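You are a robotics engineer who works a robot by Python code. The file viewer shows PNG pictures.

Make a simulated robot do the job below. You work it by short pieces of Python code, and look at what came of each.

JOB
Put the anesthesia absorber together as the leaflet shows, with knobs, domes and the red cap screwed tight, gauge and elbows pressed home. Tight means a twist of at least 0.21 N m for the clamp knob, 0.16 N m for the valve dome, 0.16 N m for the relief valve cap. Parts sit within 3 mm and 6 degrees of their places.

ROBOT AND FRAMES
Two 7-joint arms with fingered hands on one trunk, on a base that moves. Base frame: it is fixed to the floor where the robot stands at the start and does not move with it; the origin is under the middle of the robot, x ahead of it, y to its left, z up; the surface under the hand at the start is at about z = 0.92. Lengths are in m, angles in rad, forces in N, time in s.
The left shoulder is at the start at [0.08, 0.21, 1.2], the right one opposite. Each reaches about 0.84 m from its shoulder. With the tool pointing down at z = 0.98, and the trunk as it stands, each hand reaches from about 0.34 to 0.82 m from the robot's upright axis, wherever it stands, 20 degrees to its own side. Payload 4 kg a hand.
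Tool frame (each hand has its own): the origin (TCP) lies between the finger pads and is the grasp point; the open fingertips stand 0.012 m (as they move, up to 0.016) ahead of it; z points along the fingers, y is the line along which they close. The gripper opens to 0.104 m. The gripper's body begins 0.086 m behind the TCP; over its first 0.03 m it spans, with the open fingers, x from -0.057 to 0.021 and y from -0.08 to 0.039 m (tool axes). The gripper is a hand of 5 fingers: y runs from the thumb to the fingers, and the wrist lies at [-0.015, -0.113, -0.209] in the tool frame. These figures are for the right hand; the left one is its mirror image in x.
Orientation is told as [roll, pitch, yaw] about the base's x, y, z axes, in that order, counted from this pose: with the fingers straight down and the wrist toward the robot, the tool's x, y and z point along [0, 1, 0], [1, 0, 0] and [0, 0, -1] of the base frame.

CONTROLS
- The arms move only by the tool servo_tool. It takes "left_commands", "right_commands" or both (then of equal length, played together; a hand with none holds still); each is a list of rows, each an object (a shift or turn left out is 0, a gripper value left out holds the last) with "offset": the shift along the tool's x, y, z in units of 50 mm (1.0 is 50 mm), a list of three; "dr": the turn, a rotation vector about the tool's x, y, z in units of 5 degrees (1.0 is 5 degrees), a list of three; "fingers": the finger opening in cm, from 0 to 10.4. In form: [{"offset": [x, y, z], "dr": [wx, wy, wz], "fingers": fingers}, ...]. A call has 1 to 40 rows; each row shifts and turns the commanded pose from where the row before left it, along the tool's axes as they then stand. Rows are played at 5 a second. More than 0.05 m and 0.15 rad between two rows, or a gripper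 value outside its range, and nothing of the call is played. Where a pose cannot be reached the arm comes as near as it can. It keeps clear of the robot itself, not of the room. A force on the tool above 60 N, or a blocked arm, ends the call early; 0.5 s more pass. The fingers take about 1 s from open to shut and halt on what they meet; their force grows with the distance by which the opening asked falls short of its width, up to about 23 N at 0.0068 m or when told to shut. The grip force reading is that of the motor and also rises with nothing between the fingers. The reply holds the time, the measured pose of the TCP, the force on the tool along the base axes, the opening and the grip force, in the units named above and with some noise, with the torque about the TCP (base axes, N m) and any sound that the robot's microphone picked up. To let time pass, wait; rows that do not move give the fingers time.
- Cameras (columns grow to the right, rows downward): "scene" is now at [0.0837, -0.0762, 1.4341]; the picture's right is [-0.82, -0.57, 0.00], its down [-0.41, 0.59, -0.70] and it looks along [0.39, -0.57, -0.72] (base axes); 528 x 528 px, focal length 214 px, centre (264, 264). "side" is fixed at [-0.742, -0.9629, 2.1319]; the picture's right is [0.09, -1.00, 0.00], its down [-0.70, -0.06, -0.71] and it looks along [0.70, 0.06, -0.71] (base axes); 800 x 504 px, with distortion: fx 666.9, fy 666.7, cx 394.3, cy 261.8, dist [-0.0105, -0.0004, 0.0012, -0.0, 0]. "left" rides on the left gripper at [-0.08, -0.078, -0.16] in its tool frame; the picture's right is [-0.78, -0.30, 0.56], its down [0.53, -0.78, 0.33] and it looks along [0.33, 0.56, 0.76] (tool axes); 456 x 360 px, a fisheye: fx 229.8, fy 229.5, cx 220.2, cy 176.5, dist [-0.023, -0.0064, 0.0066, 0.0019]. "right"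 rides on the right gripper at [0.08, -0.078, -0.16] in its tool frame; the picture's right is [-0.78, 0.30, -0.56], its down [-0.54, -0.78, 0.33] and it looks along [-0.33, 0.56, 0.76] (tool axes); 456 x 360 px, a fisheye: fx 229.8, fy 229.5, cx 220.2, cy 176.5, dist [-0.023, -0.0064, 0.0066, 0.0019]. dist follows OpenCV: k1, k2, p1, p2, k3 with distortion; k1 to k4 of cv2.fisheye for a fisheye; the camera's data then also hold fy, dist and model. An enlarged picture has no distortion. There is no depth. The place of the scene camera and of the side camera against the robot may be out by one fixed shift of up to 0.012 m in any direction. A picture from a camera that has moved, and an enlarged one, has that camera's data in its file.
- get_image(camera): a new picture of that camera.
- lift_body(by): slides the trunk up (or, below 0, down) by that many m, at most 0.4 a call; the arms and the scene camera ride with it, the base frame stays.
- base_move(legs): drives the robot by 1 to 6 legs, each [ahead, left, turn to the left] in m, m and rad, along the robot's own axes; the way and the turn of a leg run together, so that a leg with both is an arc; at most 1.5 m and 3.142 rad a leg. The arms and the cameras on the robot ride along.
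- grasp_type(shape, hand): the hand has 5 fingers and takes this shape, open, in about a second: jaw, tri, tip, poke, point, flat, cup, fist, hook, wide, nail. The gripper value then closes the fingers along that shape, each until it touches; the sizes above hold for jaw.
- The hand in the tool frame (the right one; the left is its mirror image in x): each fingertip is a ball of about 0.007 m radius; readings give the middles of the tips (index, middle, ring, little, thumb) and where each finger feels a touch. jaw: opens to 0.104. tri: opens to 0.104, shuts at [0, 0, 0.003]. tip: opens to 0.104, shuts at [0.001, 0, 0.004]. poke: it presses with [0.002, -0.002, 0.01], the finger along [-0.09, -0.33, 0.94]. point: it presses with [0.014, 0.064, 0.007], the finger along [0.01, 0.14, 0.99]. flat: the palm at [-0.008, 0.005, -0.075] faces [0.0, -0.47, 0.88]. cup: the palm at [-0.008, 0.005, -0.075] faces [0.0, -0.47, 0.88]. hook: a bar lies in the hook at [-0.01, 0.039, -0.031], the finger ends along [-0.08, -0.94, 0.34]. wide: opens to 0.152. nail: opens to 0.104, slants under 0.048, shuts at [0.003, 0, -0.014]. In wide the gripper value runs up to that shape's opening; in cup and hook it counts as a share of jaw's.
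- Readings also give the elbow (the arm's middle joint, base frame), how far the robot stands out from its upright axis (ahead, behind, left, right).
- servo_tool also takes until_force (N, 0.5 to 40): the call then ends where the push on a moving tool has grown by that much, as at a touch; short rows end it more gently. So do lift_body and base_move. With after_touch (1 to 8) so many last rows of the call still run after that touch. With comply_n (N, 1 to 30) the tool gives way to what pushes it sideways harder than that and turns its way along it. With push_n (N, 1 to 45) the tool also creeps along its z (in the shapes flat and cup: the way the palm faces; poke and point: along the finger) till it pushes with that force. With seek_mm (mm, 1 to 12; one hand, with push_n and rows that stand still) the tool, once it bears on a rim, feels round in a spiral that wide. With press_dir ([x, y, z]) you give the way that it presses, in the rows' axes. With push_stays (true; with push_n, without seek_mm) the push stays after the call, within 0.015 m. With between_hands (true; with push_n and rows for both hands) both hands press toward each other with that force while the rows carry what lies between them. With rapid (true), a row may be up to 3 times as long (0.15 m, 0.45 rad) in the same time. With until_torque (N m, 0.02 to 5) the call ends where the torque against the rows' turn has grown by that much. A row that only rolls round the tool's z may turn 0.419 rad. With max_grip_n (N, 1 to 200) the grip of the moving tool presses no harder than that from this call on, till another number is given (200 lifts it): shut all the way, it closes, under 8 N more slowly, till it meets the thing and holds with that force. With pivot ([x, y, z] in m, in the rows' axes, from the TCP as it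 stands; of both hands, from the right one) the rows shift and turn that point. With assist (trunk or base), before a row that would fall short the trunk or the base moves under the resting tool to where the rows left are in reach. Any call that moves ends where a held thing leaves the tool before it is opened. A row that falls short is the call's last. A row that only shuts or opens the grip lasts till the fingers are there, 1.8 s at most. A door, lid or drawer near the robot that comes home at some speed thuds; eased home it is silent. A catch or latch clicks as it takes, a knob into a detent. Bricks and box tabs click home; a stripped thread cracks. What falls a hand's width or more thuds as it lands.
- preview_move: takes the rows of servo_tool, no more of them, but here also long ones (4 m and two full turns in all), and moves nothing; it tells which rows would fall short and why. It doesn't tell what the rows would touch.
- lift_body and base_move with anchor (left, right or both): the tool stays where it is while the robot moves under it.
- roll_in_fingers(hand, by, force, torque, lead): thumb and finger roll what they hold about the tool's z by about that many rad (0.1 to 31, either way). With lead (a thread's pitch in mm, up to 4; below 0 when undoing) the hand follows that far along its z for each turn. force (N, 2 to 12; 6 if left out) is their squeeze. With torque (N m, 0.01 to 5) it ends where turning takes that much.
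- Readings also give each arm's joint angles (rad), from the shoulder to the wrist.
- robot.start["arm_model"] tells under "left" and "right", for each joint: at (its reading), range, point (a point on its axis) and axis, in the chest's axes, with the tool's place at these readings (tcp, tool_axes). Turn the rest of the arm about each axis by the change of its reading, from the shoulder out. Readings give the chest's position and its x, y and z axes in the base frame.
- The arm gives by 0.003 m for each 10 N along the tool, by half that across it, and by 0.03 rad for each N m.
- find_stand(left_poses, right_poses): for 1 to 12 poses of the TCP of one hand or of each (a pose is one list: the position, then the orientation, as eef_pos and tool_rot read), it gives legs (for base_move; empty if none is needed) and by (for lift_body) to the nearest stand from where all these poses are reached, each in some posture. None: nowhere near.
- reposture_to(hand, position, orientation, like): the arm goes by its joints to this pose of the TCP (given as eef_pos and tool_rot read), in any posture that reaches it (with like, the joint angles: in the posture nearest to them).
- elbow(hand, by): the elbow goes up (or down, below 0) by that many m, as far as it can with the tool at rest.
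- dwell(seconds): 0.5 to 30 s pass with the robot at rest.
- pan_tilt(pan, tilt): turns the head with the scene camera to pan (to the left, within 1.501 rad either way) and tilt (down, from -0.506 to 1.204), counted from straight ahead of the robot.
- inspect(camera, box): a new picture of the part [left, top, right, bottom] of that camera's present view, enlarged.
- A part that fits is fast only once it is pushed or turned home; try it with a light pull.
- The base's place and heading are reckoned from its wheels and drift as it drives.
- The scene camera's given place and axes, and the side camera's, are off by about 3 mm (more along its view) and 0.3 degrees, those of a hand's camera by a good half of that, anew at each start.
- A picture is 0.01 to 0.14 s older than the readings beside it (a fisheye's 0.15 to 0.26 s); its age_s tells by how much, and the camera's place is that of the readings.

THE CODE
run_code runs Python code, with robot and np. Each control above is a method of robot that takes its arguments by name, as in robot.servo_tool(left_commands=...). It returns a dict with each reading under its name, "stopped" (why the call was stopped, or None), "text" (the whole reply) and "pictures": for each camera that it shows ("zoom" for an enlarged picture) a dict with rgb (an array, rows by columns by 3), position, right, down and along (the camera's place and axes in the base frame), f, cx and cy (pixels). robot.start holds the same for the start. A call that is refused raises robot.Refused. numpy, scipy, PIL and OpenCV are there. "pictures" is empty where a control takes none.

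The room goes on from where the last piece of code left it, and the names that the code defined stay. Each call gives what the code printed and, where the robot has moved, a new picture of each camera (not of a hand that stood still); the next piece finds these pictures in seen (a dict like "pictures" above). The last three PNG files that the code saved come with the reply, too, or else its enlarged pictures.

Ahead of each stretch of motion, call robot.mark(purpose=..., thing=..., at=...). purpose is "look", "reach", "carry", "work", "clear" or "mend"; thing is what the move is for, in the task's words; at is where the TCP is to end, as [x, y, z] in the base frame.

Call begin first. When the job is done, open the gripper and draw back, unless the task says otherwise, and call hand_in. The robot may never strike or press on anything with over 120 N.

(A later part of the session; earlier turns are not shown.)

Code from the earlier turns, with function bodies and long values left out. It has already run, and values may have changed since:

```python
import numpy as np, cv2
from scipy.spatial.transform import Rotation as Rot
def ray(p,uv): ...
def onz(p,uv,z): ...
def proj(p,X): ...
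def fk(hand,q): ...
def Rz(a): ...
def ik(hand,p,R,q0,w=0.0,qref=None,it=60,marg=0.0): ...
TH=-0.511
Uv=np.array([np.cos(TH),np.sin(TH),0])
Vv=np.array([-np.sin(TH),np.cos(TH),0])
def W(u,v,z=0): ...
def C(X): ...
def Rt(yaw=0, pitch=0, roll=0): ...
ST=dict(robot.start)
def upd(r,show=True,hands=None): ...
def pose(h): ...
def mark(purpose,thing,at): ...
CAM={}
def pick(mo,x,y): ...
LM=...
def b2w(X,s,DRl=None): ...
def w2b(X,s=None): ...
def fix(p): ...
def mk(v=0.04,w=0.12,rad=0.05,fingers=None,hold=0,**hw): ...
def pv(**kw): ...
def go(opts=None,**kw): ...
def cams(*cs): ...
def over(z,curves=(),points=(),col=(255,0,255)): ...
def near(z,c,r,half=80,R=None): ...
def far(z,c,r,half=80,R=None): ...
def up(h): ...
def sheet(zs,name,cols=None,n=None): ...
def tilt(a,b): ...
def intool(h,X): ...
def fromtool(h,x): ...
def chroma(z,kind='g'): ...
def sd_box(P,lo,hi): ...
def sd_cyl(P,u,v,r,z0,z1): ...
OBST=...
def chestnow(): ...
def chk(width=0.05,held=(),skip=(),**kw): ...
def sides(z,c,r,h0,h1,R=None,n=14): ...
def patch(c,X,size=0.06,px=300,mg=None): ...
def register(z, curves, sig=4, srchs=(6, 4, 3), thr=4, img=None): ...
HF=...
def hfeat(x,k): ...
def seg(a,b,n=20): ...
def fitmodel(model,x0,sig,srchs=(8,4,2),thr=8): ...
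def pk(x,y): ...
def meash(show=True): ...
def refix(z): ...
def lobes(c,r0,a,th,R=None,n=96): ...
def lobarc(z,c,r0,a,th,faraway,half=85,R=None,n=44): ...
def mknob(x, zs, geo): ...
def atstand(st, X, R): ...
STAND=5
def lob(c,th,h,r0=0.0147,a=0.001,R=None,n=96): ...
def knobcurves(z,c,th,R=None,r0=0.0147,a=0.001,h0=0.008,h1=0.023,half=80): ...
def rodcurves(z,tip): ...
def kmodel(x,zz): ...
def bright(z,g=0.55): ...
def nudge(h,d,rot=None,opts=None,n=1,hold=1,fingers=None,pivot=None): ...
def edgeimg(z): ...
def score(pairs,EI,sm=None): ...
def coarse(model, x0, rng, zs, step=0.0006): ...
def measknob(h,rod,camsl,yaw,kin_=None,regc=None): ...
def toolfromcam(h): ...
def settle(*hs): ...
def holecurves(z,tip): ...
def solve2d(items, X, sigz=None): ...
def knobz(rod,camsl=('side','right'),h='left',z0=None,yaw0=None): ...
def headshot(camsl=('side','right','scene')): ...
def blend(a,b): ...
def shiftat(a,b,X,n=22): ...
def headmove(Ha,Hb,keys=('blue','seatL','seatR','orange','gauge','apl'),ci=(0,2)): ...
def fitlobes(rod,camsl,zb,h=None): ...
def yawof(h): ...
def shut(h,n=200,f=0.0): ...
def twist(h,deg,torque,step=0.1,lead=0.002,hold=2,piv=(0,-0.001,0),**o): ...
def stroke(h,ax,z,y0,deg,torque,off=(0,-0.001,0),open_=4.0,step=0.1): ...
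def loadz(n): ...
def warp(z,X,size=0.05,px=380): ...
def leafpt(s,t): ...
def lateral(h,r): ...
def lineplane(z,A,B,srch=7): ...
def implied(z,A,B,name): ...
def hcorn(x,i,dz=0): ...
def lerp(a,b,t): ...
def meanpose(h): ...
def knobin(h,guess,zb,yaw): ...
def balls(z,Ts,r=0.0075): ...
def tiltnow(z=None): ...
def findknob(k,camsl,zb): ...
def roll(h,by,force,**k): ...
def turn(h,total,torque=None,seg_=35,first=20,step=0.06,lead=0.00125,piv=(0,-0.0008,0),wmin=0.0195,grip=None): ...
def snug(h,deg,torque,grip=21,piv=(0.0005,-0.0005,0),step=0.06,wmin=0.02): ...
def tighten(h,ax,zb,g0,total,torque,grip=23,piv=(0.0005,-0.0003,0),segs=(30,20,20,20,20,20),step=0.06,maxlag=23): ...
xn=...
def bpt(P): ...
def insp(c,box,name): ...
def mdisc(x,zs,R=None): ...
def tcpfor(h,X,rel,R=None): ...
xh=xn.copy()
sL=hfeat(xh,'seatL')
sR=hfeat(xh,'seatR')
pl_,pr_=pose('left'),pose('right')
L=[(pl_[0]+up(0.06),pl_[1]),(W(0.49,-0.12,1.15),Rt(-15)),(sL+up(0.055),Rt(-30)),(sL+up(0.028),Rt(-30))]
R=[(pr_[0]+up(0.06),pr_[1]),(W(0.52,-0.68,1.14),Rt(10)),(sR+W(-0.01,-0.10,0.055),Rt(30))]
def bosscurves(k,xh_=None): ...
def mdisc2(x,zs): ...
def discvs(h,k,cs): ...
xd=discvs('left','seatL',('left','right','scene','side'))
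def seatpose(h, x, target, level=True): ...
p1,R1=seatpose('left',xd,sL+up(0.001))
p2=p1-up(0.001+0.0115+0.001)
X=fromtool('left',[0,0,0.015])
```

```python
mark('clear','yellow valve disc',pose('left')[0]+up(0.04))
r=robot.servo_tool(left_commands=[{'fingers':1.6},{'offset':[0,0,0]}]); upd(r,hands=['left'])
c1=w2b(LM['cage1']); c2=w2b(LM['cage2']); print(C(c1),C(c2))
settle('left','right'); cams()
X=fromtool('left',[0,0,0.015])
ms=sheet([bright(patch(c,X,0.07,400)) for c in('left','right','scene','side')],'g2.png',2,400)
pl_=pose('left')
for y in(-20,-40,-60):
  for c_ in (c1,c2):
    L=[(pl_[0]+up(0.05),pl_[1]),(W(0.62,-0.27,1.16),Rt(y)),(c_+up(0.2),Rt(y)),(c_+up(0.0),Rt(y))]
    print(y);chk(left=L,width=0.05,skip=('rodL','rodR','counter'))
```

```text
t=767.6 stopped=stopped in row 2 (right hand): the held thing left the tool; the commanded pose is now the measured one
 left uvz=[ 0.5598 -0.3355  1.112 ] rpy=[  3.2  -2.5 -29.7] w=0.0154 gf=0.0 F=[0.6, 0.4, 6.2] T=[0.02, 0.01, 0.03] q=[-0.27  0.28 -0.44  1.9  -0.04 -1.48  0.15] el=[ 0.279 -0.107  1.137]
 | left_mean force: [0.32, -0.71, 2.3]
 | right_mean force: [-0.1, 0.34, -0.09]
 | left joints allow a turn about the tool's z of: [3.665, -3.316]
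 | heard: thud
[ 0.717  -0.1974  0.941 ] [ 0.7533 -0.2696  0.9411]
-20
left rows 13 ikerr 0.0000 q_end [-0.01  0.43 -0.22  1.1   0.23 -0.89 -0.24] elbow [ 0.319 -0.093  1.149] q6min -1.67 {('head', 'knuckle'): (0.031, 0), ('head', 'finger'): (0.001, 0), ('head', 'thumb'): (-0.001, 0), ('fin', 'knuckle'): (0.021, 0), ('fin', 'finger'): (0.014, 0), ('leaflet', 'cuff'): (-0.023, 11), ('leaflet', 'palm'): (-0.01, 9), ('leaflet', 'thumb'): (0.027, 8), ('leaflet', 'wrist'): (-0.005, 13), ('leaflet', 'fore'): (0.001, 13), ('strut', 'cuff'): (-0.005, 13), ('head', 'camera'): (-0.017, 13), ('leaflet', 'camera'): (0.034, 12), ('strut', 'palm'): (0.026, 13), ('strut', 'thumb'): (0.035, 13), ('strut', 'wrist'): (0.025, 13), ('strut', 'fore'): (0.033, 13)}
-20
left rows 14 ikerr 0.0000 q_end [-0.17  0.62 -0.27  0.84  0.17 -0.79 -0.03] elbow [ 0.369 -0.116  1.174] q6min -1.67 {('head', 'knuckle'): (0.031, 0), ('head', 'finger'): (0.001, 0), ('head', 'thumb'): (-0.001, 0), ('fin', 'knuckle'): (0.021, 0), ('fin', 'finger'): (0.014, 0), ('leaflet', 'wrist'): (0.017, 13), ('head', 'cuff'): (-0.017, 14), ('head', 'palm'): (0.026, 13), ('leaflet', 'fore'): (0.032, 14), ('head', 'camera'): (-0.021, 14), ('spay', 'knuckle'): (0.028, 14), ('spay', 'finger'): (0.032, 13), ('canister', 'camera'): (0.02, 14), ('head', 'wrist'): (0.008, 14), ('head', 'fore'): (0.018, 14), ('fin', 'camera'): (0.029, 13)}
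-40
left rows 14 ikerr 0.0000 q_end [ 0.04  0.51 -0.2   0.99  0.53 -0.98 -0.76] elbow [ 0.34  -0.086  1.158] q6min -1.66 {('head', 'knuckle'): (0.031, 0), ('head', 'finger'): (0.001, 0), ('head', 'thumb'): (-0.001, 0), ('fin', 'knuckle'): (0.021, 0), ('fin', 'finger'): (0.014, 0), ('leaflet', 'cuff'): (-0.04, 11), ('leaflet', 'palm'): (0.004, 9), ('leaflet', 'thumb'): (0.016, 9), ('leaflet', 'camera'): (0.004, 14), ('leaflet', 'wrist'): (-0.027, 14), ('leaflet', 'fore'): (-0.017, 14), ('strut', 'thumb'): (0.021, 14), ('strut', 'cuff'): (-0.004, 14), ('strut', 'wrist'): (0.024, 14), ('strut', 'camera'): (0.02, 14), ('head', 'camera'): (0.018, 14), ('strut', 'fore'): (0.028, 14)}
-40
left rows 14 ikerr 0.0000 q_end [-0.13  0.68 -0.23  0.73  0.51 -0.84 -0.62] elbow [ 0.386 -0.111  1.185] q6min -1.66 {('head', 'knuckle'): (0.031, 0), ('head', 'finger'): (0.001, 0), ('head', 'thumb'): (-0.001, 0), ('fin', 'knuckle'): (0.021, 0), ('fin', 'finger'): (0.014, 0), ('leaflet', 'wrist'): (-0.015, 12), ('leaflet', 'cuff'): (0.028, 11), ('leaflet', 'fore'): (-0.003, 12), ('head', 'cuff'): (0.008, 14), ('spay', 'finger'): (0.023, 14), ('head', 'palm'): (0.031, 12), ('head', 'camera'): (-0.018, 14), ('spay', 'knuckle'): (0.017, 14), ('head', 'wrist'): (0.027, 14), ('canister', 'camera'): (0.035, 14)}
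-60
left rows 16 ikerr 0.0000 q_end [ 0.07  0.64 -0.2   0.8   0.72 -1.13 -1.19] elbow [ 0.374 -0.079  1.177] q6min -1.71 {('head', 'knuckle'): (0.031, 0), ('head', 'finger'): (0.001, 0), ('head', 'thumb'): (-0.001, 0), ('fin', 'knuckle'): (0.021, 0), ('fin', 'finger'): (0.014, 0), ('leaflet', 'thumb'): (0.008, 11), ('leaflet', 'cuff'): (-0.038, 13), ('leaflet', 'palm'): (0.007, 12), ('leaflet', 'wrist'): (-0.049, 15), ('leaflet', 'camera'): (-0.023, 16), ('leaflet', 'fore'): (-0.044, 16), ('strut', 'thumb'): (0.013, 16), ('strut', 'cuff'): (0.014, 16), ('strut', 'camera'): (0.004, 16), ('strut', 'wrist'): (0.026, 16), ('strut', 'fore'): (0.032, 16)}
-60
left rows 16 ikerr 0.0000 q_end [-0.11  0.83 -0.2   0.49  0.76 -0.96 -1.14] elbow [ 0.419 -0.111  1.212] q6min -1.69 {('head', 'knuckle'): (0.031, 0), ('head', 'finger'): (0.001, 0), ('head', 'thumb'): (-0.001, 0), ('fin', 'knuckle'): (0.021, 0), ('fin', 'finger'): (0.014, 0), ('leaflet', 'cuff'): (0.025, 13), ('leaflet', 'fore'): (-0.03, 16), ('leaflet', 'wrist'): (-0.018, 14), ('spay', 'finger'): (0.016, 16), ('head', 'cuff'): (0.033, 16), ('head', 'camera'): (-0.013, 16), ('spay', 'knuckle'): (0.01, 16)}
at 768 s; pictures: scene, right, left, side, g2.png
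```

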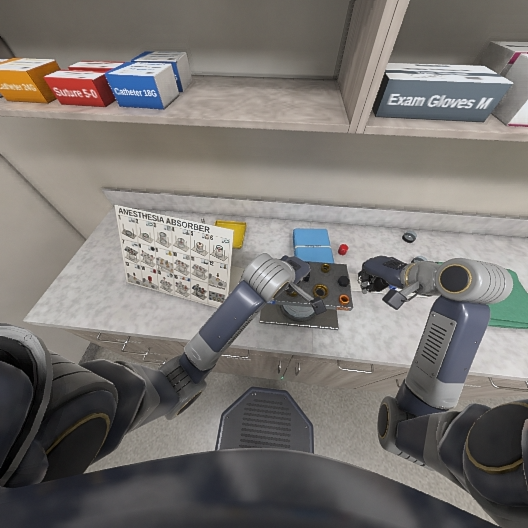

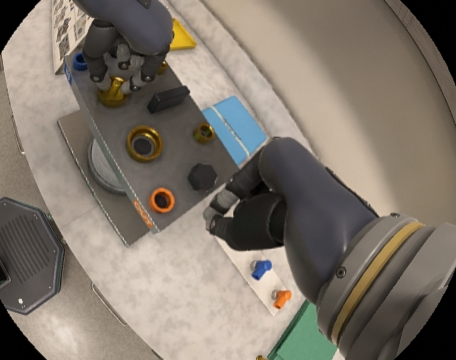

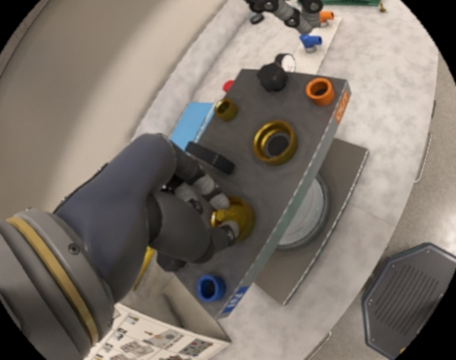

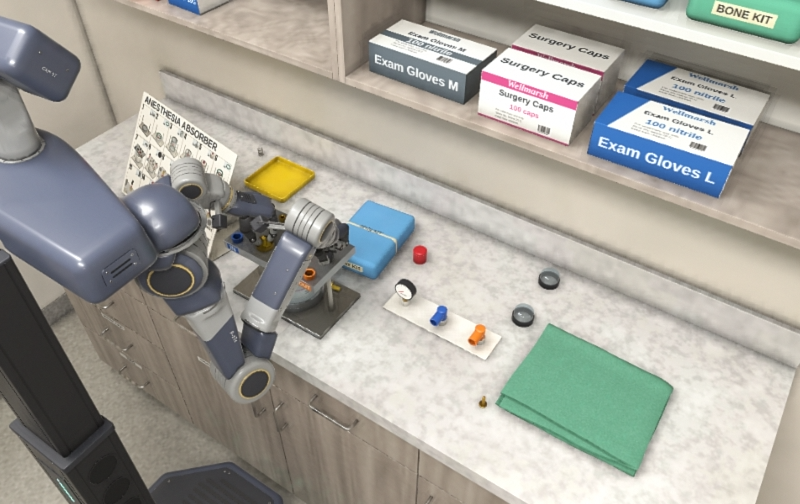

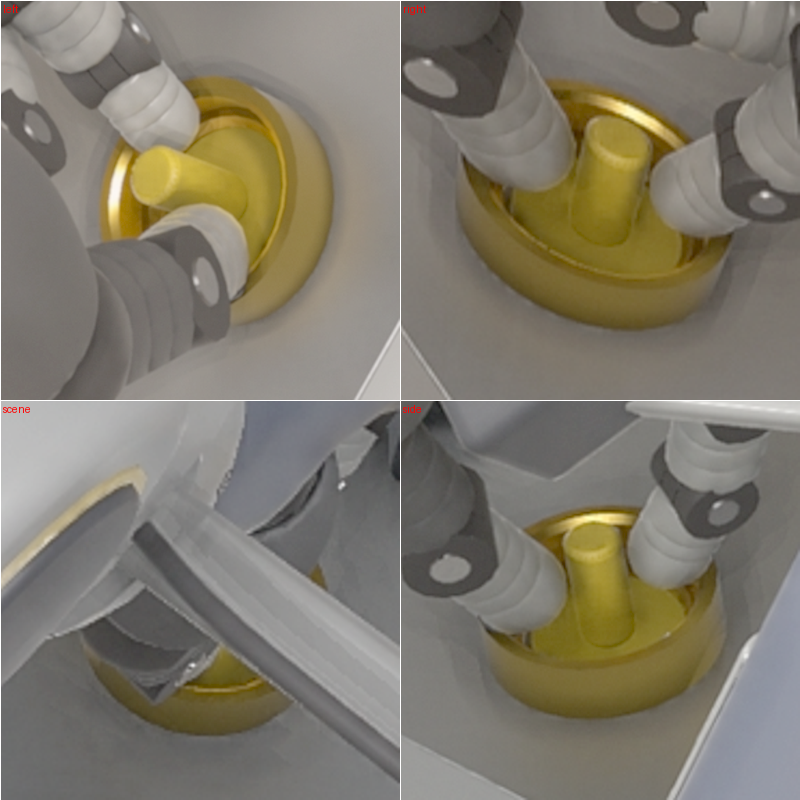

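```python
cams()
def yellows(p,minpx=2):
    hsv=cv2.cvtColor(np.ascontiguousarray(p['rgb']),cv2.COLOR_RGB2HSV)
    m=((hsv[...,0]>19)&(hsv[...,0]<32)&(hsv[...,1]>140)&(hsv[...,2]>70)).astype(np.uint8)
    n,lab,st,cen=cv2.connectedComponentsWithStats(m)
    return [(cen[i].round(0).tolist(),int(st[i,4])) for i in range(1,n) if st[i,4]>=minpx]
for c in('scene','side','left','right'): print(c,yellows(CAM[c],4))
Xs=W(0.55,-0.55,0.92)
ms=sheet([patch(c,Xs,0.45,520) for c in('left','right','scene','side')],'g2.png',2,520)
```

```text
scene [([234.0, 231.0], 364), ([320.0, 287.0], 4), ([324.0, 288.0], 5)]
side [([279.0, 179.0], 1842), ([283.0, 218.0], 7), ([266.0, 243.0], 83), ([335.0, 287.0], 30), ([482.0, 403.0], 26)]
left [([227.0, 112.0], 98), ([217.0, 108.0], 5), ([262.0, 131.0], 123), ([267.0, 137.0], 108), ([285.0, 152.0], 91), ([232.0, 214.0], 492), ([147.0, 258.0], 145)]
right [([181.0, 38.0], 483), ([114.0, 91.0], 280), ([211.0, 130.0], 12), ([155.0, 133.0], 33), ([200.0, 136.0], 72), ([149.0, 136.0], 37), ([132.0, 152.0], 51), ([260.0, 358.0], 10)]
at 768 s; pictures: g2.png
```

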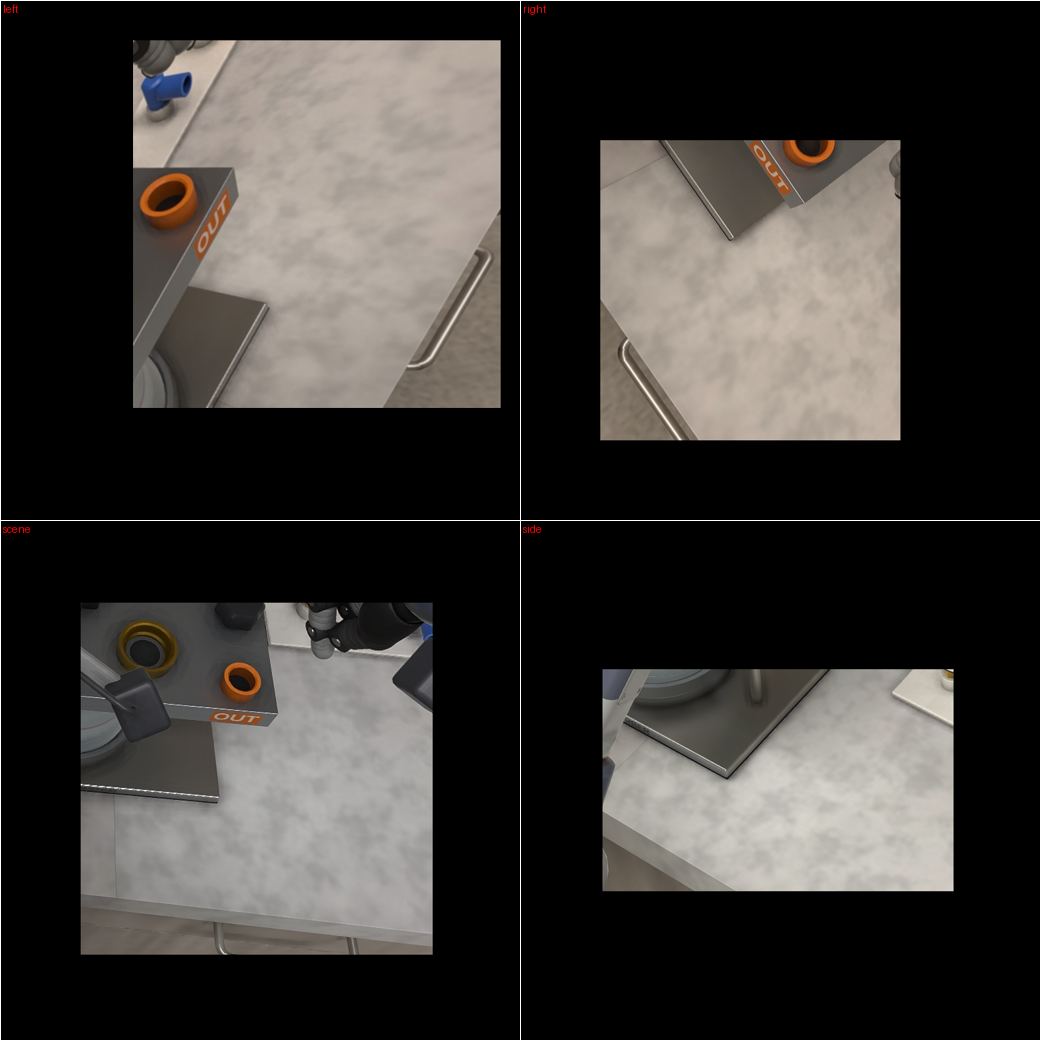

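```python
insp('side',[290,240,380,330],'g1.png'); insp('side',[200,150,440,360],'g2.png');
p=dict(CAM['side']);p['cam']='side';p['stand']=STAND
Xy=onz(fix(p),(335,287),0.935); print(C(Xy))
```

```text
[ 0.6606 -0.4448  0.935 ]
at 768 s; pictures: g1.png, g2.png
```

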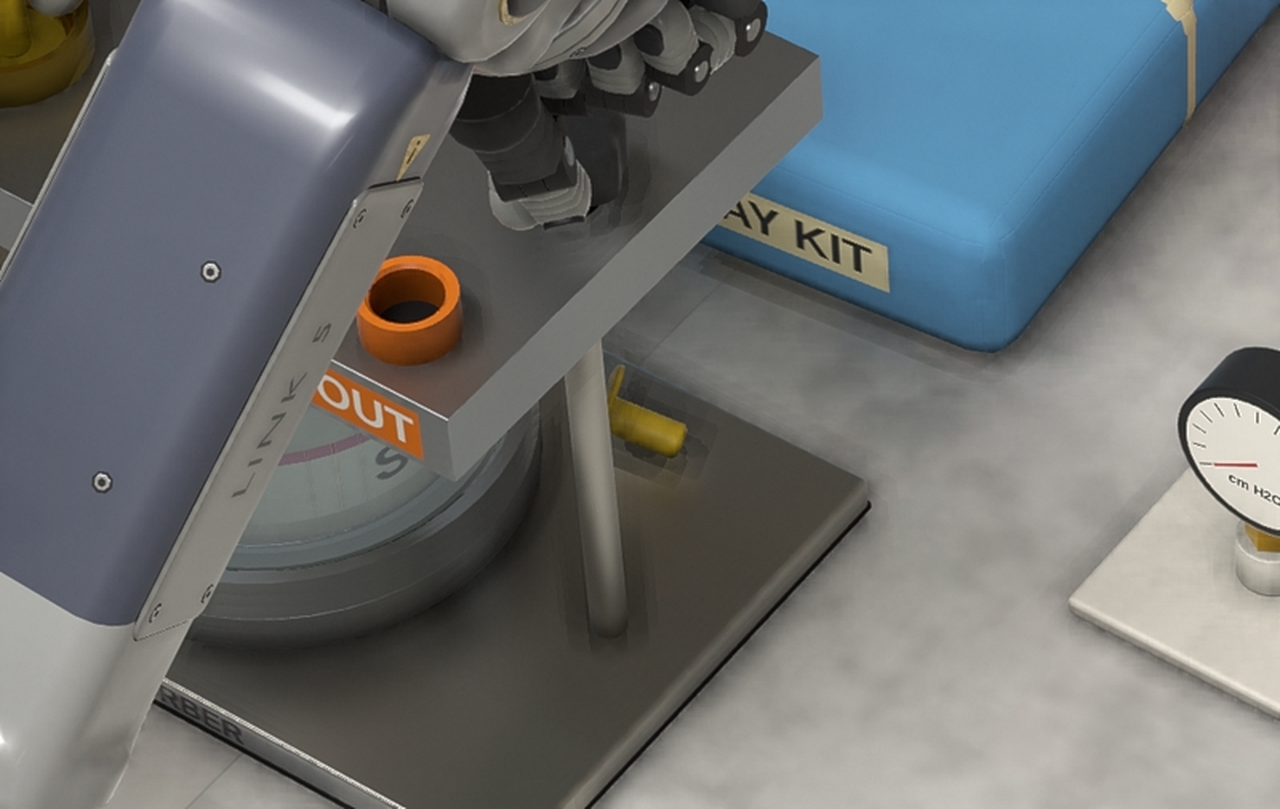

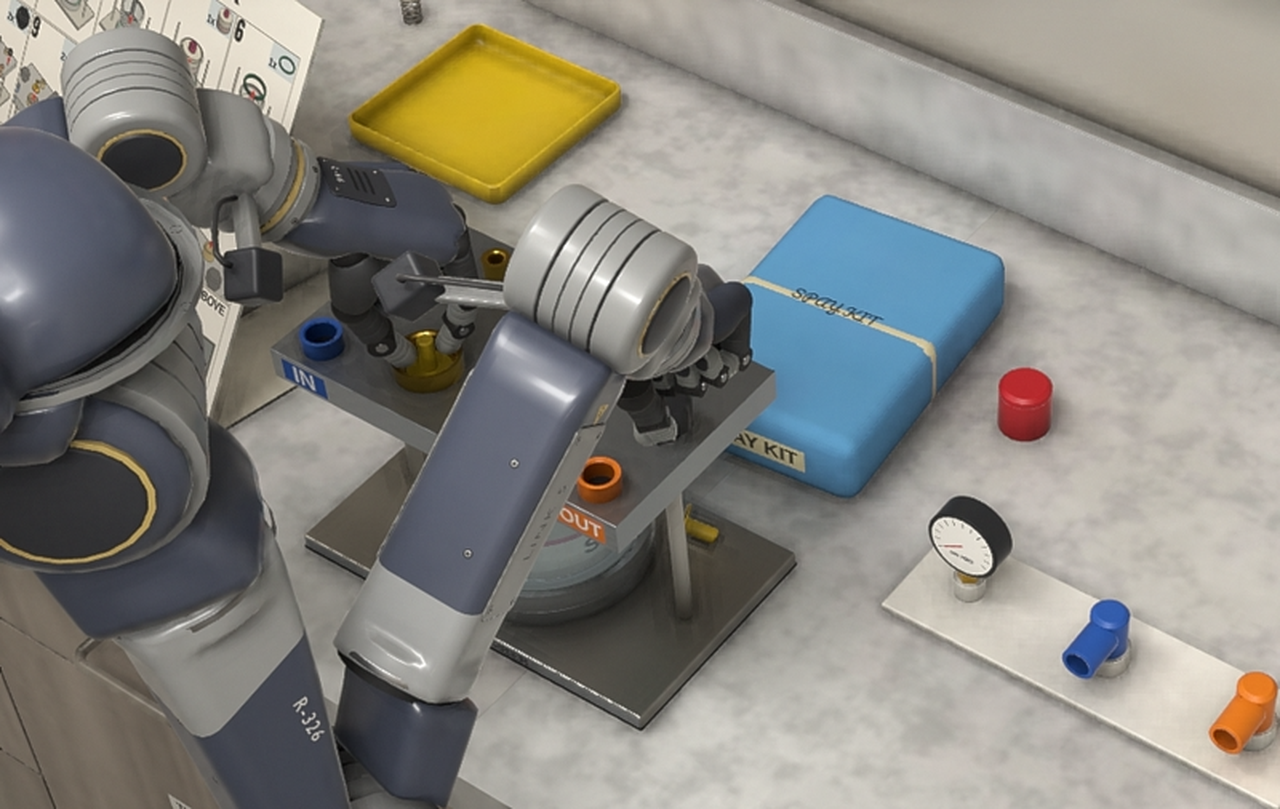

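```python
INC=np.arctan2(0.0135-0.0043,0.0205)
def lying(x,z0=0.929):
    # x: stem-tip centre (base xy), azimuth (counter frame) of the way from the stem tip to the disc
    d=np.cos(x[2])*Uv+np.sin(x[2])*Vv; n=d*np.cos(INC)+up(np.sin(INC))
    tip=np.array([x[0],x[1],z0+0.0043*np.cos(INC)]); e=np.cross(up(1),d); R=np.array([e,np.cross(-n,e),-n]).T
    return tip,n,R
def ringR(c,r,R,a0,a1,n=20):
    t=np.radians(np.linspace(a0,a1,n)); return c+np.c_[r*np.cos(t),r*np.sin(t),0*t]@R.T
def mly(x,zs,z0=0.929):
    tip,n,R=lying(x,z0); o=[]
    for z in zs:
        o+=[(z,P) for P in sides(z,tip,0.0046,-0.017,-0.001,R)]+[(z,ringR(tip+n*0.0005,0.0044,R,0,360,24)),(z,ringR(tip+n*0.021,0.0135,R,0,360,50))]
    return o
zs_=patch('side',Xy,0.07,500)
outs=[]
for az in(70,90,110,130):
    x0=np.r_[(Xy+W(0.004,-0.01,0))[:2],np.radians(az)]
    x,q=fitmodel(lambda x:[m for i,m in enumerate(mly(x,[chroma(zs_,'y')])) if i<3],x0,[0.01,0.01,0.3],srchs=(25,12,6,3),thr=4)
    print(az,C(lying(x)[0]),np.degrees(x[2]),q); outs.append(over(bright(zs_),[P for _,P in mly(x,[zs_])]))
sheet(outs[:3]+[bright(zs_)],'g2.png',2,500);
```

```text
70 [ 0.6603 -0.456   0.9329] 63.5320262813098 (16, 0.43)
90 [ 0.6603 -0.4578  0.9329] 71.62516438121152 (19, 0.56)
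110 [ 0.6624 -0.4578  0.9329] 117.04413244911308 (46, 0.4)
130 [ 0.6624 -0.4577  0.9329] 117.30848889953074 (46, 0.38)
at 768 s; pictures: g2.png
```

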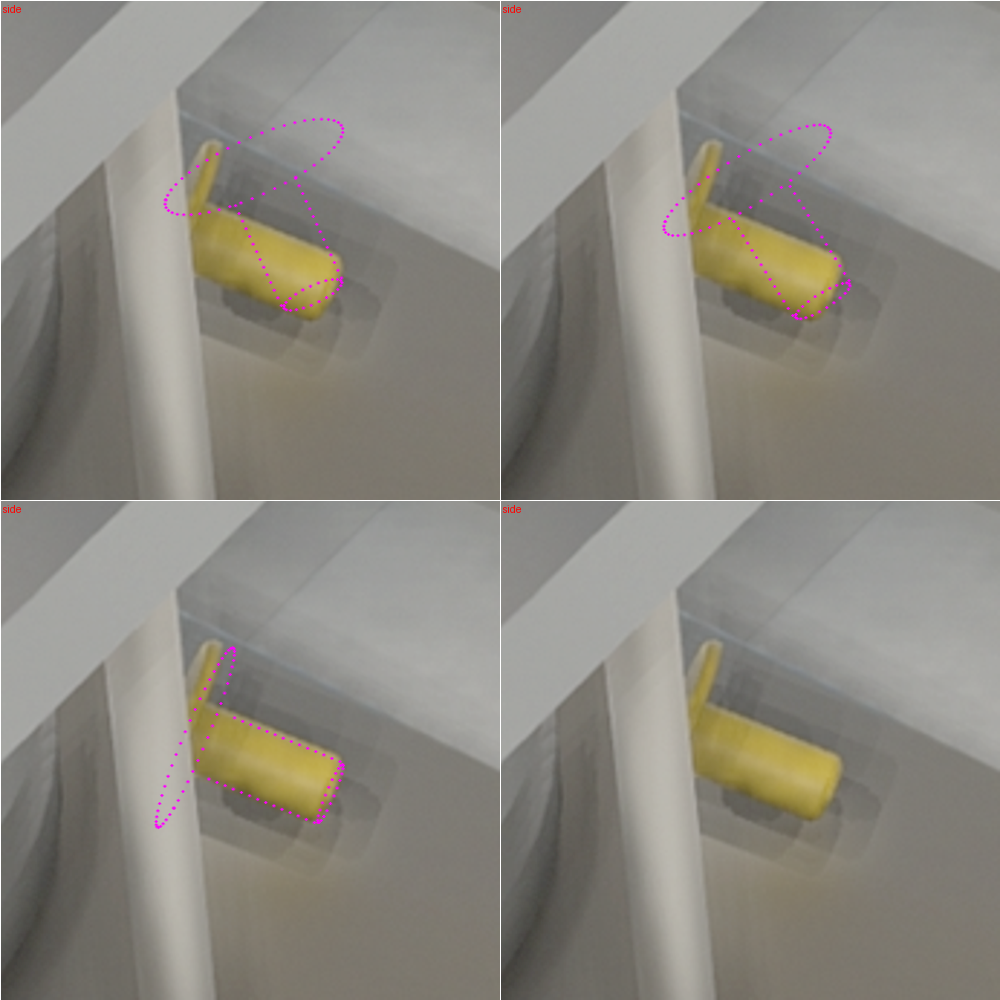

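```python
def handcaps(h,width=0.01):
    y=width/2+0.007; o=[]
    o+=[((0.0,-0.113,-0.209),(-0.03,-0.113,-0.209),0.045,'wrist'),((-0.015,-0.075,-0.16),(-0.015,-0.055,-0.132),0.038,'cuff')]
    for x in(0.002,-0.018,-0.038): o+=[((x,-0.035,-0.112),(x,0.012,-0.085),0.02,'palm')]
    o+=[((0.007,0.022,-0.072),(0.006,0.03+0.5*y,-0.035),0.010,'index'),((0.006,0.03+0.5*y,-0.035),(0.001,y,0.004),0.008,'index')]
    for x,dz in((-0.009,0),(-0.026,-0.008),(-0.041,-0.017)):
        o+=[((x-0.002,0.022,-0.072+dz*0.4),(x,0.032,-0.04+dz),0.009,'curl'),((x,0.032,-0.04+dz),(x,0.01,-0.036+dz),0.008,'curl'),((x,0.01,-0.036+dz),(x+0.002,-0.005,-0.047+dz),0.007,'curl')]
    o+=[((0,-0.04,-0.09),(0,-0.035-0.4*y,-0.035),0.016,'thumb'),((0,-0.035-0.4*y,-0.035),(0,-y,0.003),0.008,'thumb')]
    o+=[((0.083,-0.083,-0.168),(0.083,-0.083,-0.169),0.024,'camera'),((0.083,-0.083,-0.168),(0.02,-0.085,-0.17),0.008,'bracket')]
    s=np.array([1 if h=='right' else -1,1,1])
    return [(np.array(a)*s,np.array(b)*s,r,n) for a,b,r,n in o]
def drawhand(z,h,width=0.01,pr=None):
    p,R=pr or pose(h); im=np.ascontiguousarray(z['rgb']).copy()
    for a,b,r,n in handcaps(h,width):
        for X in(p+R@a,p+R@b):
            u=proj(z,X); rr=z['f']*r/np.linalg.norm(X-z['position']); cv2.circle(im,(int(u[0]),int(u[1])),int(rr),(255,0,255),1,cv2.LINE_AA)
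    o=dict(z);o['rgb']=im;return o
X=fromtool('right',[0,-0.04,-0.09]); X2=fromtool('left',[0,-0.02,-0.06])
sheet([drawhand(bright(patch('side',X,0.32,520)),'right',0.0),drawhand(bright(patch('scene',X,0.32,520)),'right',0.0),drawhand(bright(patch('right',X2,0.25,520)),'left',0.015),drawhand(bright(patch('side',X2,0.32,520)),'left',0.015)],'g2.png',2,520);
print(LM.keys()); print(C(w2b(W(0.716,-0.617,0.995))))
```

```text
dict_keys(['rodL', 'rodR', 'FL', 'BR', 'yB', 'red', 'BL', 'yA', 'cup', 'hub', 'stem', 'cage1', 'cage2', 'spring', 'ringB', 'lTL', 'lBL', 'lBR', 'lTR'])
[ 0.7273 -0.604   0.995 ]
at 768 s; pictures: g2.png
```

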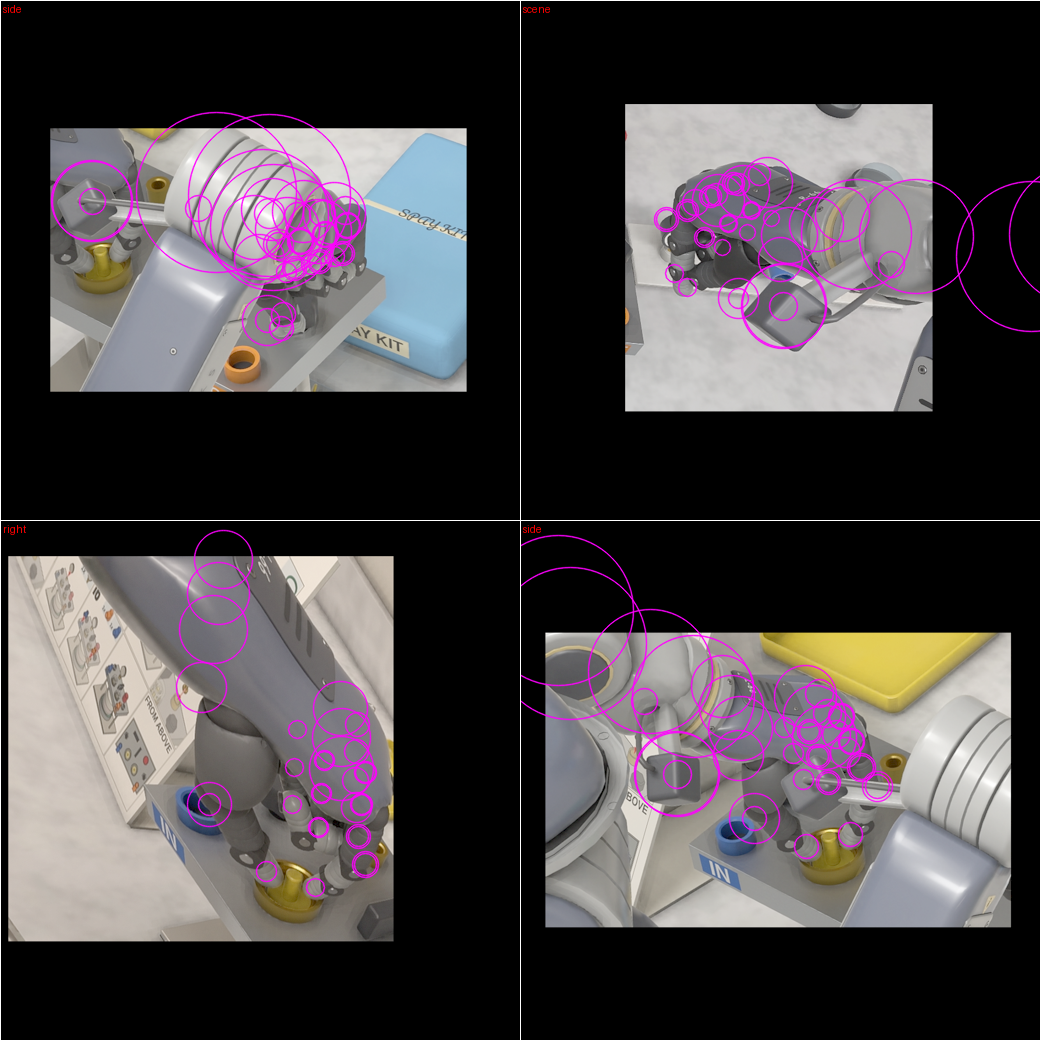

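```python
X=fromtool('right',[-0.025,0.015,-0.04]); X2=fromtool('left',[0.025,0.015,-0.04])
zz=[bright(patch('side',X,0.11,520)),bright(patch('left',X,0.11,520)),bright(patch('right',X2,0.11,520))]
mh=sheet(zz+[drawhand(zz[0],'right',0.0),drawhand(zz[1],'right',0.0),drawhand(zz[2],'left',0.015)],'g2.png',3,520);
```

```text
at 768 s; pictures: g2.png
```

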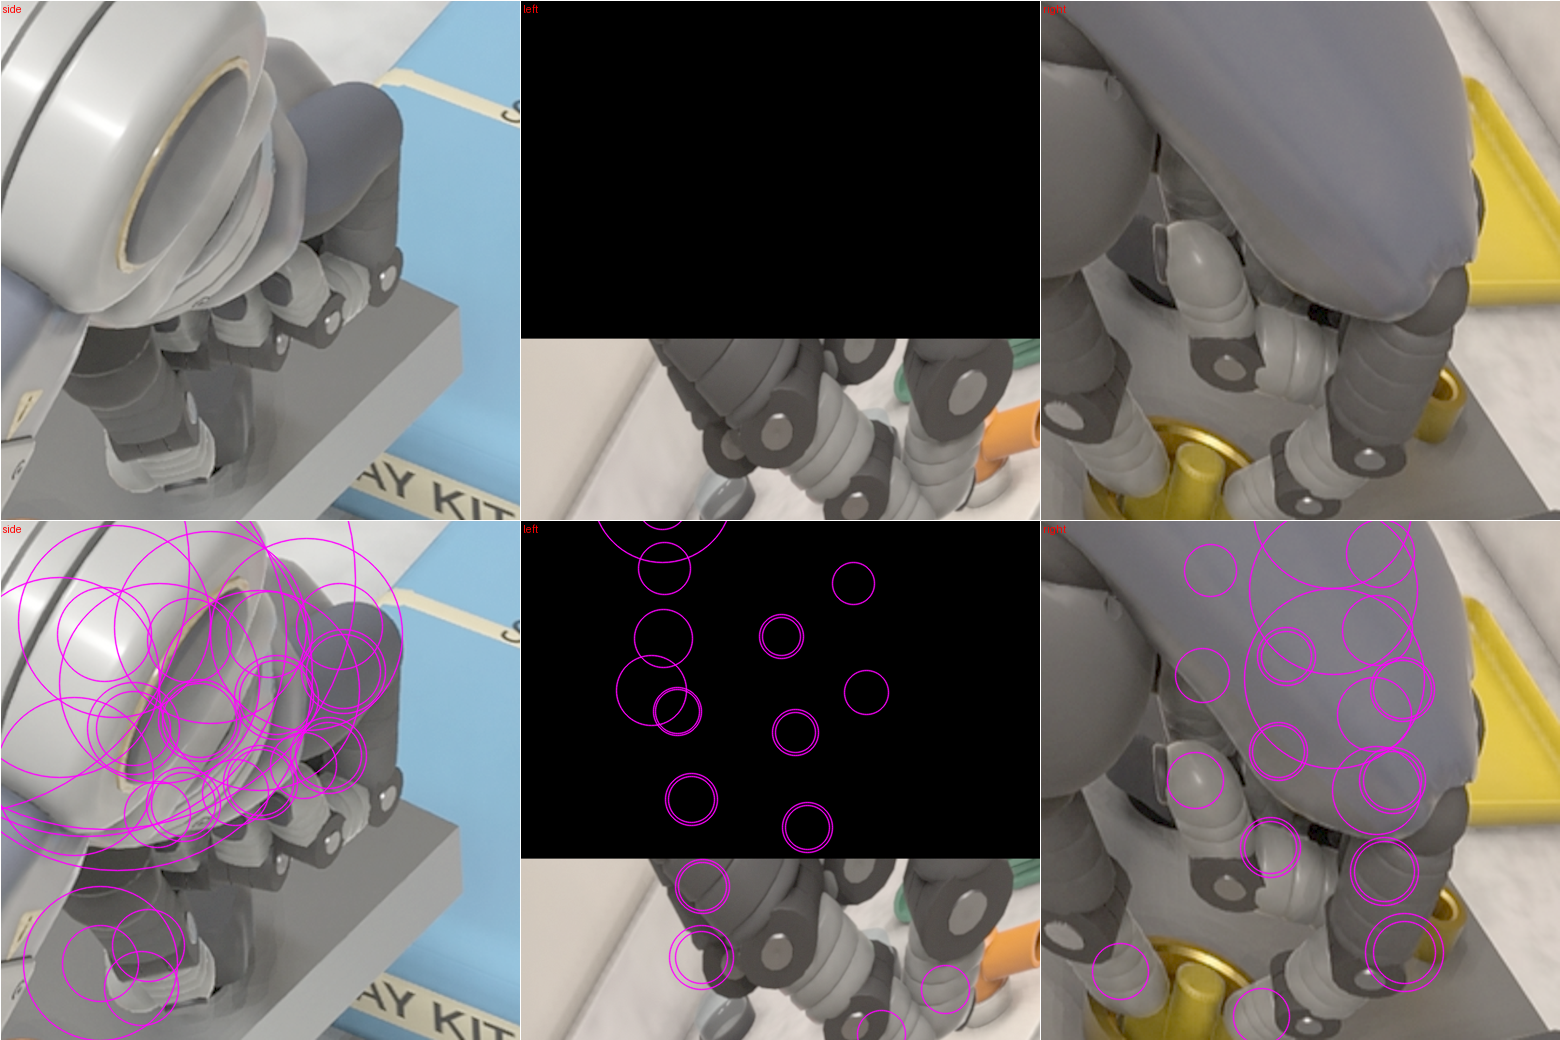

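```python
def onx(h,mo,px,py,xv):
    z,uv=pick(mo,px,py); o=intool(h,z['position']); d=pose(h)[1].T@ray(z,uv); return (o+d*(xv-o[0])/d[0]).round(4)
print('little PIP',onx('right',mh,389,277,-0.052),'DIP',onx('right',mh,333,322,-0.047),'ring DIP',onx('right',mh,282,343,-0.033),'little MCP',onx('right',mh,365,125,-0.05))
print('mid DIP',onx('left',mh,1230,367,0.002),'idx PIP',onx('left',mh,1370,458,-0.013),'idx DIP',onx('left',mh,1305,505,-0.009),'thumb IP',onx('left',mh,1063,412,-0.009))
print('idx PIP',onx('right',mh,777,430,0.013),'idx DIP',onx('right',mh,855,508,0.009),'thumb IP',onx('right',mh,965,393,0.009),'mid PIP',onx('right',mh,733,440,-0.003))
```

```text
little PIP [-0.052   0.0161 -0.0365] DIP [-0.047  -0.0198 -0.057 ] ring DIP [-0.033  -0.0069 -0.0374] little MCP [-0.05    0.0126 -0.0826]
mid DIP [ 0.002   0.0034 -0.0292] idx PIP [-0.013   0.0306 -0.0323] idx DIP [-0.009   0.0222 -0.0069] thumb IP [-0.009  -0.0249 -0.0151]
idx PIP [ 0.013   0.0177 -0.0304] idx DIP [ 0.009   0.01   -0.0054] thumb IP [ 0.009  -0.0138 -0.0139] mid PIP [-0.003   0.0308 -0.027 ]
at 768 s; pictures: none, as the robot has not moved
```

```python
def handcaps(h,width=0.01,shape='tip'):
    y=width/2+0.007; o=[]
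    o+=[((0.005,-0.113,-0.209),(-0.035,-0.113,-0.209),0.042,'wrist'),((-0.015,-0.075,-0.16),(-0.015,-0.055,-0.132),0.038,'cuff')]
    for x in(0.002,-0.018,-0.038): o+=[((x,-0.035,-0.112),(x,0.012,-0.085),0.02,'palm')]
    fing=[0.003] if shape=='tip' else ([0.009,-0.009] if shape=='tri' else [0.006,-0.011,-0.028])
    for x in fing:
        o+=[((x+0.003,0.022,-0.072),(x+0.002,0.022+0.6*y,-0.032),0.010,'index'),((x+0.002,0.022+0.6*y,-0.032),(x,0.009+0.95*y,-0.007),0.008,'index'),((x,0.009+0.95*y,-0.007),(x-0.002*(shape=='tip'),y,0.004),0.007,'tips')]
    cur=[(-0.010,-0.027),(-0.027,-0.031),(-0.044,-0.037)]; cur=cur if shape=='tip' else (cur[1:] if shape=='tri' else [])
    for x,z in cur:
        o+=[((x-0.002,0.02,-0.076),(x,0.026,z),0.009,'curl'),((x,0.026,z),(x+0.002,0.002,z-0.005),0.008,'curl'),((x+0.002,0.002,z-0.005),(x+0.003,-0.006,z-0.022),0.007,'curl')]
    if shape=='jaw': o+=[((-0.046,0.02,-0.08),(-0.044,0.02+0.6*y,-0.045),0.009,'curl'),((-0.044,0.02+0.6*y,-0.045),(-0.043,y,-0.014),0.007,'curl')]
    o+=[((0,-0.04,-0.09),(0,-0.025-0.5*y,-0.045),0.016,'thumb'),((0,-0.025-0.5*y,-0.045),(0,-0.011-0.9*y,-0.015),0.009,'thumb'),((0,-0.011-0.9*y,-0.015),(0,-y,0.003),0.007,'tips')]
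    o+=[((0.083,-0.083,-0.168),(0.083,-0.083,-0.169),0.024,'camera'),((0.083,-0.083,-0.168),(0.02,-0.085,-0.17),0.008,'bracket')]
    s=np.array([1 if h=='right' else -1,1,1])
    return [(np.array(a)*s,np.array(b)*s,r,n) for a,b,r,n in o]
_hp={}
def handpts(h,width,shape='tip'):
    k=(h,round(width,3),shape)
    if k not in _hp:
        X=[];r=[];nm=[]
        for a,b,rr,n in handcaps(h,width,shape):
            m=max(2,int(np.linalg.norm(b-a)/(0.6*rr))+1)
            for t in np.linspace(0,1,m): X.append(a+(b-a)*t);r.append(rr);nm.append(n)
        _hp[k]=(np.array(X),np.array(r),np.array(nm))
    return _hp[k]
def headframe(P): return (P-xh[:3])@Rz(TH-np.pi/2+xh[5])
def wc(P): return b2w(P,STAND)@np.array([Uv,Vv,[0,0,1]]).T
OB2={'head':lambda P:sd_box(headframe(P),[-0.1305,-0.0755,-0.021],[0.1305,0.0755,0]),
 'plate':lambda P:sd_box(headframe(P),[-0.1337,-0.079,-0.2],[0.1337,0.079,-0.1595]),
 'can':lambda P:sd_cyl(headframe(P),0,0,0.072,-0.17,0),
 'fin':lambda P:sd_box(headframe(P),[-0.006,-0.005,0],[0.006,0.0475,0.027])}
for s,n in((-1,'L'),(1,'R')):
    OB2['rod'+n]=lambda P,s=s:sd_cyl(headframe(P),s*0.1083,0,0.005,-0.17,0)
    OB2['knob'+n]=lambda P,s=s:sd_cyl(headframe(P),s*0.1083,0,0.017,0,0.024)
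HT={k:HF[k][2] for k in('seatL','seatR','apl','gauge','blue','orange')}; HRAD={k:HF[k][3] for k in HT}
for k in HT: OB2['b_'+k]=lambda P,k=k:sd_cyl(headframe(P),HF[k][0],HF[k][1],HRAD[k],0,HT[k])
for k in('counter','shelf','wall','wall2','leaflet','spay','strut','leftwall'): OB2[k]=lambda P,k=k:OBST[k](wc(P))
OB2['gauge']=lambda P:sd_cyl(wc(P),0.716,-0.617,0.023,0.92,0.995)
OB2['elbB']=lambda P:sd_box(wc(P),[0.68,-0.733,0.92],[0.732,-0.707,0.975])
OB2['elbO']=lambda P:sd_box(wc(P),[0.68,-0.838,0.92],[0.732,-0.812,0.975])
OB2['board']=lambda P:sd_box(wc(P),[0.675,-0.875,0.9],[0.76,-0.57,0.926])
def clear(h,p,R,width=0.01,shape='tip',q=None,chest=None,skip=(),skipparts=(),held=(),lim=0.03):
    X,r,nm=handpts(h,width,shape); X=p+X@R.T
    if q is not None:
        c,Rc=chest or chestnow(); P=fk(h,q)[2]@Rc.T+c
        A=np.r_[seg(P[1],P[3],8),seg(P[3],P[5],10)]; X=np.r_[X,A]; r=np.r_[r,[0.058]*8,np.linspace(0.05,0.038,10)]; nm=np.r_[nm,['upper']*8,['fore']*10]
    for x,rr in held: X=np.r_[X,[p+R@np.array(x)]];r=np.r_[r,rr];nm=np.r_[nm,['held']]
    ok=~np.isin(nm,list(skipparts)); X,r,nm=X[ok],r[ok],nm[ok]; out={}
    for k,f in OB2.items():
        if k in skip: continue
        d=f(X)-r
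        for n in set(nm[d<lim]): out[(k,str(n))]=round(float(d[nm==n].min()),4)
    return out
def ikq(h,p,R,q0=None,chest=None,it=60):
    c,Rc=chest or chestnow(); return ik(h,Rc.T@(p+up(0.004)-c),Rc.T@R,np.array(ST[h+'_joint angles'] if q0 is None else q0),it=it)
def ck(width=0.01,shape='tip',skip=(),skipparts=(),held=(),lim=0.025,**kw):
    cmd,pl=mk(**kw)
    for h,(PP,RR) in pl.items():
        q=None;best={};em=0;qs=[]
        for i in range(2*len(PP)-1):
            a,b=i//2,(i+1)//2; p=(PP[a]+PP[b])/2; R=Rot.from_matrix([RR[a],RR[b]]).mean().as_matrix()
            q,e=ikq(h,p,R,q,it=20); em=max(em,e); qs.append(q)
            for k,d in clear(h,p,R,width,shape,q,None,skip,skipparts,held,lim).items():
                if k not in best or d<best[k][0]: best[k]=(d,i/2)
        print(h,len(PP)-1,'rows ikerr %.4f'%em,'q',q.round(2),'q6min %.2f'%min(a[5] for a in qs),sorted(best.items(),key=lambda t:t[1][0])[:9])
Ry_=lambda a:Rot.from_euler('y',a,degrees=True).as_matrix(); Rx_=lambda a:Rot.from_euler('x',a,degrees=True).as_matrix()
tip_,n_,_=lying(x); Pp=tip_+n_*0.009; Pp[2]=0.9368; print(C(Pp))
def Rgr(yaw,th,ro):
    d=np.cos(np.radians(yaw+90))*Uv+np.sin(np.radians(yaw+90))*Vv
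    return Rot.from_rotvec(d*np.radians(ro)).as_matrix()@Rt(yaw)@Ry_(th)
res=[]
for yaw in(20,27,35,45):
  for th in(30,35,40,45,50):
    for ro in(-20,-10,0,10):
        R=Rgr(yaw,th,ro); p=Pp-R@np.array([0.0005,0,0.0035]); q,e=ikq('right',p,R)
        c=clear('right',p,R,0.02,'tip',q,skipparts=('tips',)); m=sorted(c.items(),key=lambda t:t[1])
        res.append((m[0][1],yaw,th,ro,round(e,4),q.round(2).tolist(),round(float((R[:,1])[2]),2),m[:4]))
for a in sorted(res,key=lambda t:-t[0])[:14]: print(a)
```

```text
[ 0.6587 -0.4504  0.9368]
(0.0098, 45, 35, 0, np.float64(0.0), [0.44, 0.67, -0.47, 0.61, 1.19, -1.35, -0.95], 0.0, [(('plate', 'index'), 0.0098), (('knobR', 'camera'), 0.0129), (('plate', 'thumb'), 0.0137), (('counter', 'curl'), 0.0165)])
(0.0097, 45, 30, -10, np.float64(0.0), [0.53, 0.56, -0.48, 0.74, 1.26, -1.3, -1.11], 0.17, [(('plate', 'thumb'), 0.0097), (('plate', 'index'), 0.0143), (('head', 'camera'), 0.018), (('can', 'index'), 0.0198)])
(0.0095, 35, 40, 0, np.float64(0.0), [0.49, 0.59, -0.44, 0.69, 1.21, -1.3, -0.83], 0.0, [(('plate', 'index'), 0.0095), (('counter', 'curl'), 0.0112), (('plate', 'curl'), 0.0114), (('plate', 'thumb'), 0.0126)])
(0.0094, 45, 40, 0, np.float64(0.0), [0.41, 0.74, -0.43, 0.44, 1.25, -1.39, -1.0], 0.0, [(('plate', 'index'), 0.0094), (('counter', 'curl'), 0.0112), (('gauge', 'cuff'), 0.0122), (('plate', 'thumb'), 0.0126)])
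(0.0089, 35, 35, -10, np.float64(0.0), [0.57, 0.49, -0.46, 0.81, 1.28, -1.24, -1.0], 0.17, [(('plate', 'thumb'), 0.0089), (('plate', 'index'), 0.014), (('plate', 'curl'), 0.0149), (('head', 'camera'), 0.0166)])
(0.0089, 45, 35, -10, np.float64(0.0), [0.49, 0.63, -0.45, 0.59, 1.32, -1.35, -1.15], 0.17, [(('plate', 'thumb'), 0.0089), (('plate', 'index'), 0.014), (('gauge', 'cuff'), 0.0175), (('plate', 'curl'), 0.0182)])
(0.008, 27, 40, 0, np.float64(0.0), [0.55, 0.49, -0.44, 0.84, 1.17, -1.23, -0.71], 0.0, [(('plate', 'curl'), 0.008), (('knobR', 'camera'), 0.0081), (('plate', 'index'), 0.0095), (('counter', 'curl'), 0.0112)])
(0.0079, 27, 40, -10, np.float64(0.0), [0.6, 0.43, -0.44, 0.83, 1.32, -1.2, -0.93], 0.17, [(('plate', 'curl'), 0.0079), (('plate', 'thumb'), 0.0079), (('plate', 'index'), 0.0137), (('counter', 'curl'), 0.0157)])
(0.0079, 35, 40, -10, np.float64(0.0), [0.54, 0.55, -0.43, 0.67, 1.35, -1.29, -1.04], 0.17, [(('plate', 'thumb'), 0.0079), (('plate', 'curl'), 0.011), (('plate', 'index'), 0.0137), (('counter', 'curl'), 0.0157)])
(0.0076, 20, 40, -10, np.float64(0.0), [0.65, 0.34, -0.46, 0.96, 1.28, -1.11, -0.85], 0.17, [(('plate', 'curl'), 0.0076), (('head', 'camera'), 0.0077), (('plate', 'thumb'), 0.0079), (('rodR', 'thumb'), 0.0097)])
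(0.0068, 35, 45, -10, np.float64(0.0), [0.5, 0.62, -0.4, 0.5, 1.42, -1.34, -1.09], 0.17, [(('plate', 'thumb'), 0.0068), (('plate', 'curl'), 0.0076), (('counter', 'curl'), 0.0105), (('gauge', 'cuff'), 0.0108)])
(0.0065, 27, 35, -10, np.float64(0.0), [0.63, 0.38, -0.47, 0.95, 1.24, -1.15, -0.9], 0.17, [(('head', 'camera'), 0.0065), (('plate', 'thumb'), 0.0089), (('plate', 'curl'), 0.0129), (('rodR', 'thumb'), 0.0131)])
(0.0064, 35, 30, -10, np.float64(0.0), [0.6, 0.43, -0.49, 0.92, 1.21, -1.19, -0.97], 0.17, [(('head', 'camera'), 0.0064), (('plate', 'thumb'), 0.0097), (('plate', 'index'), 0.0143), (('knobR', 'camera'), 0.0143)])
(0.006, 35, 45, 0, np.float64(0.0), [0.47, 0.65, -0.41, 0.54, 1.28, -1.34, -0.88], 0.0, [(('counter', 'curl'), 0.006), (('plate', 'curl'), 0.0077), (('plate', 'index'), 0.009), (('gauge', 'cuff'), 0.0099)])
at 768 s; pictures: none, as the robot has not moved
```

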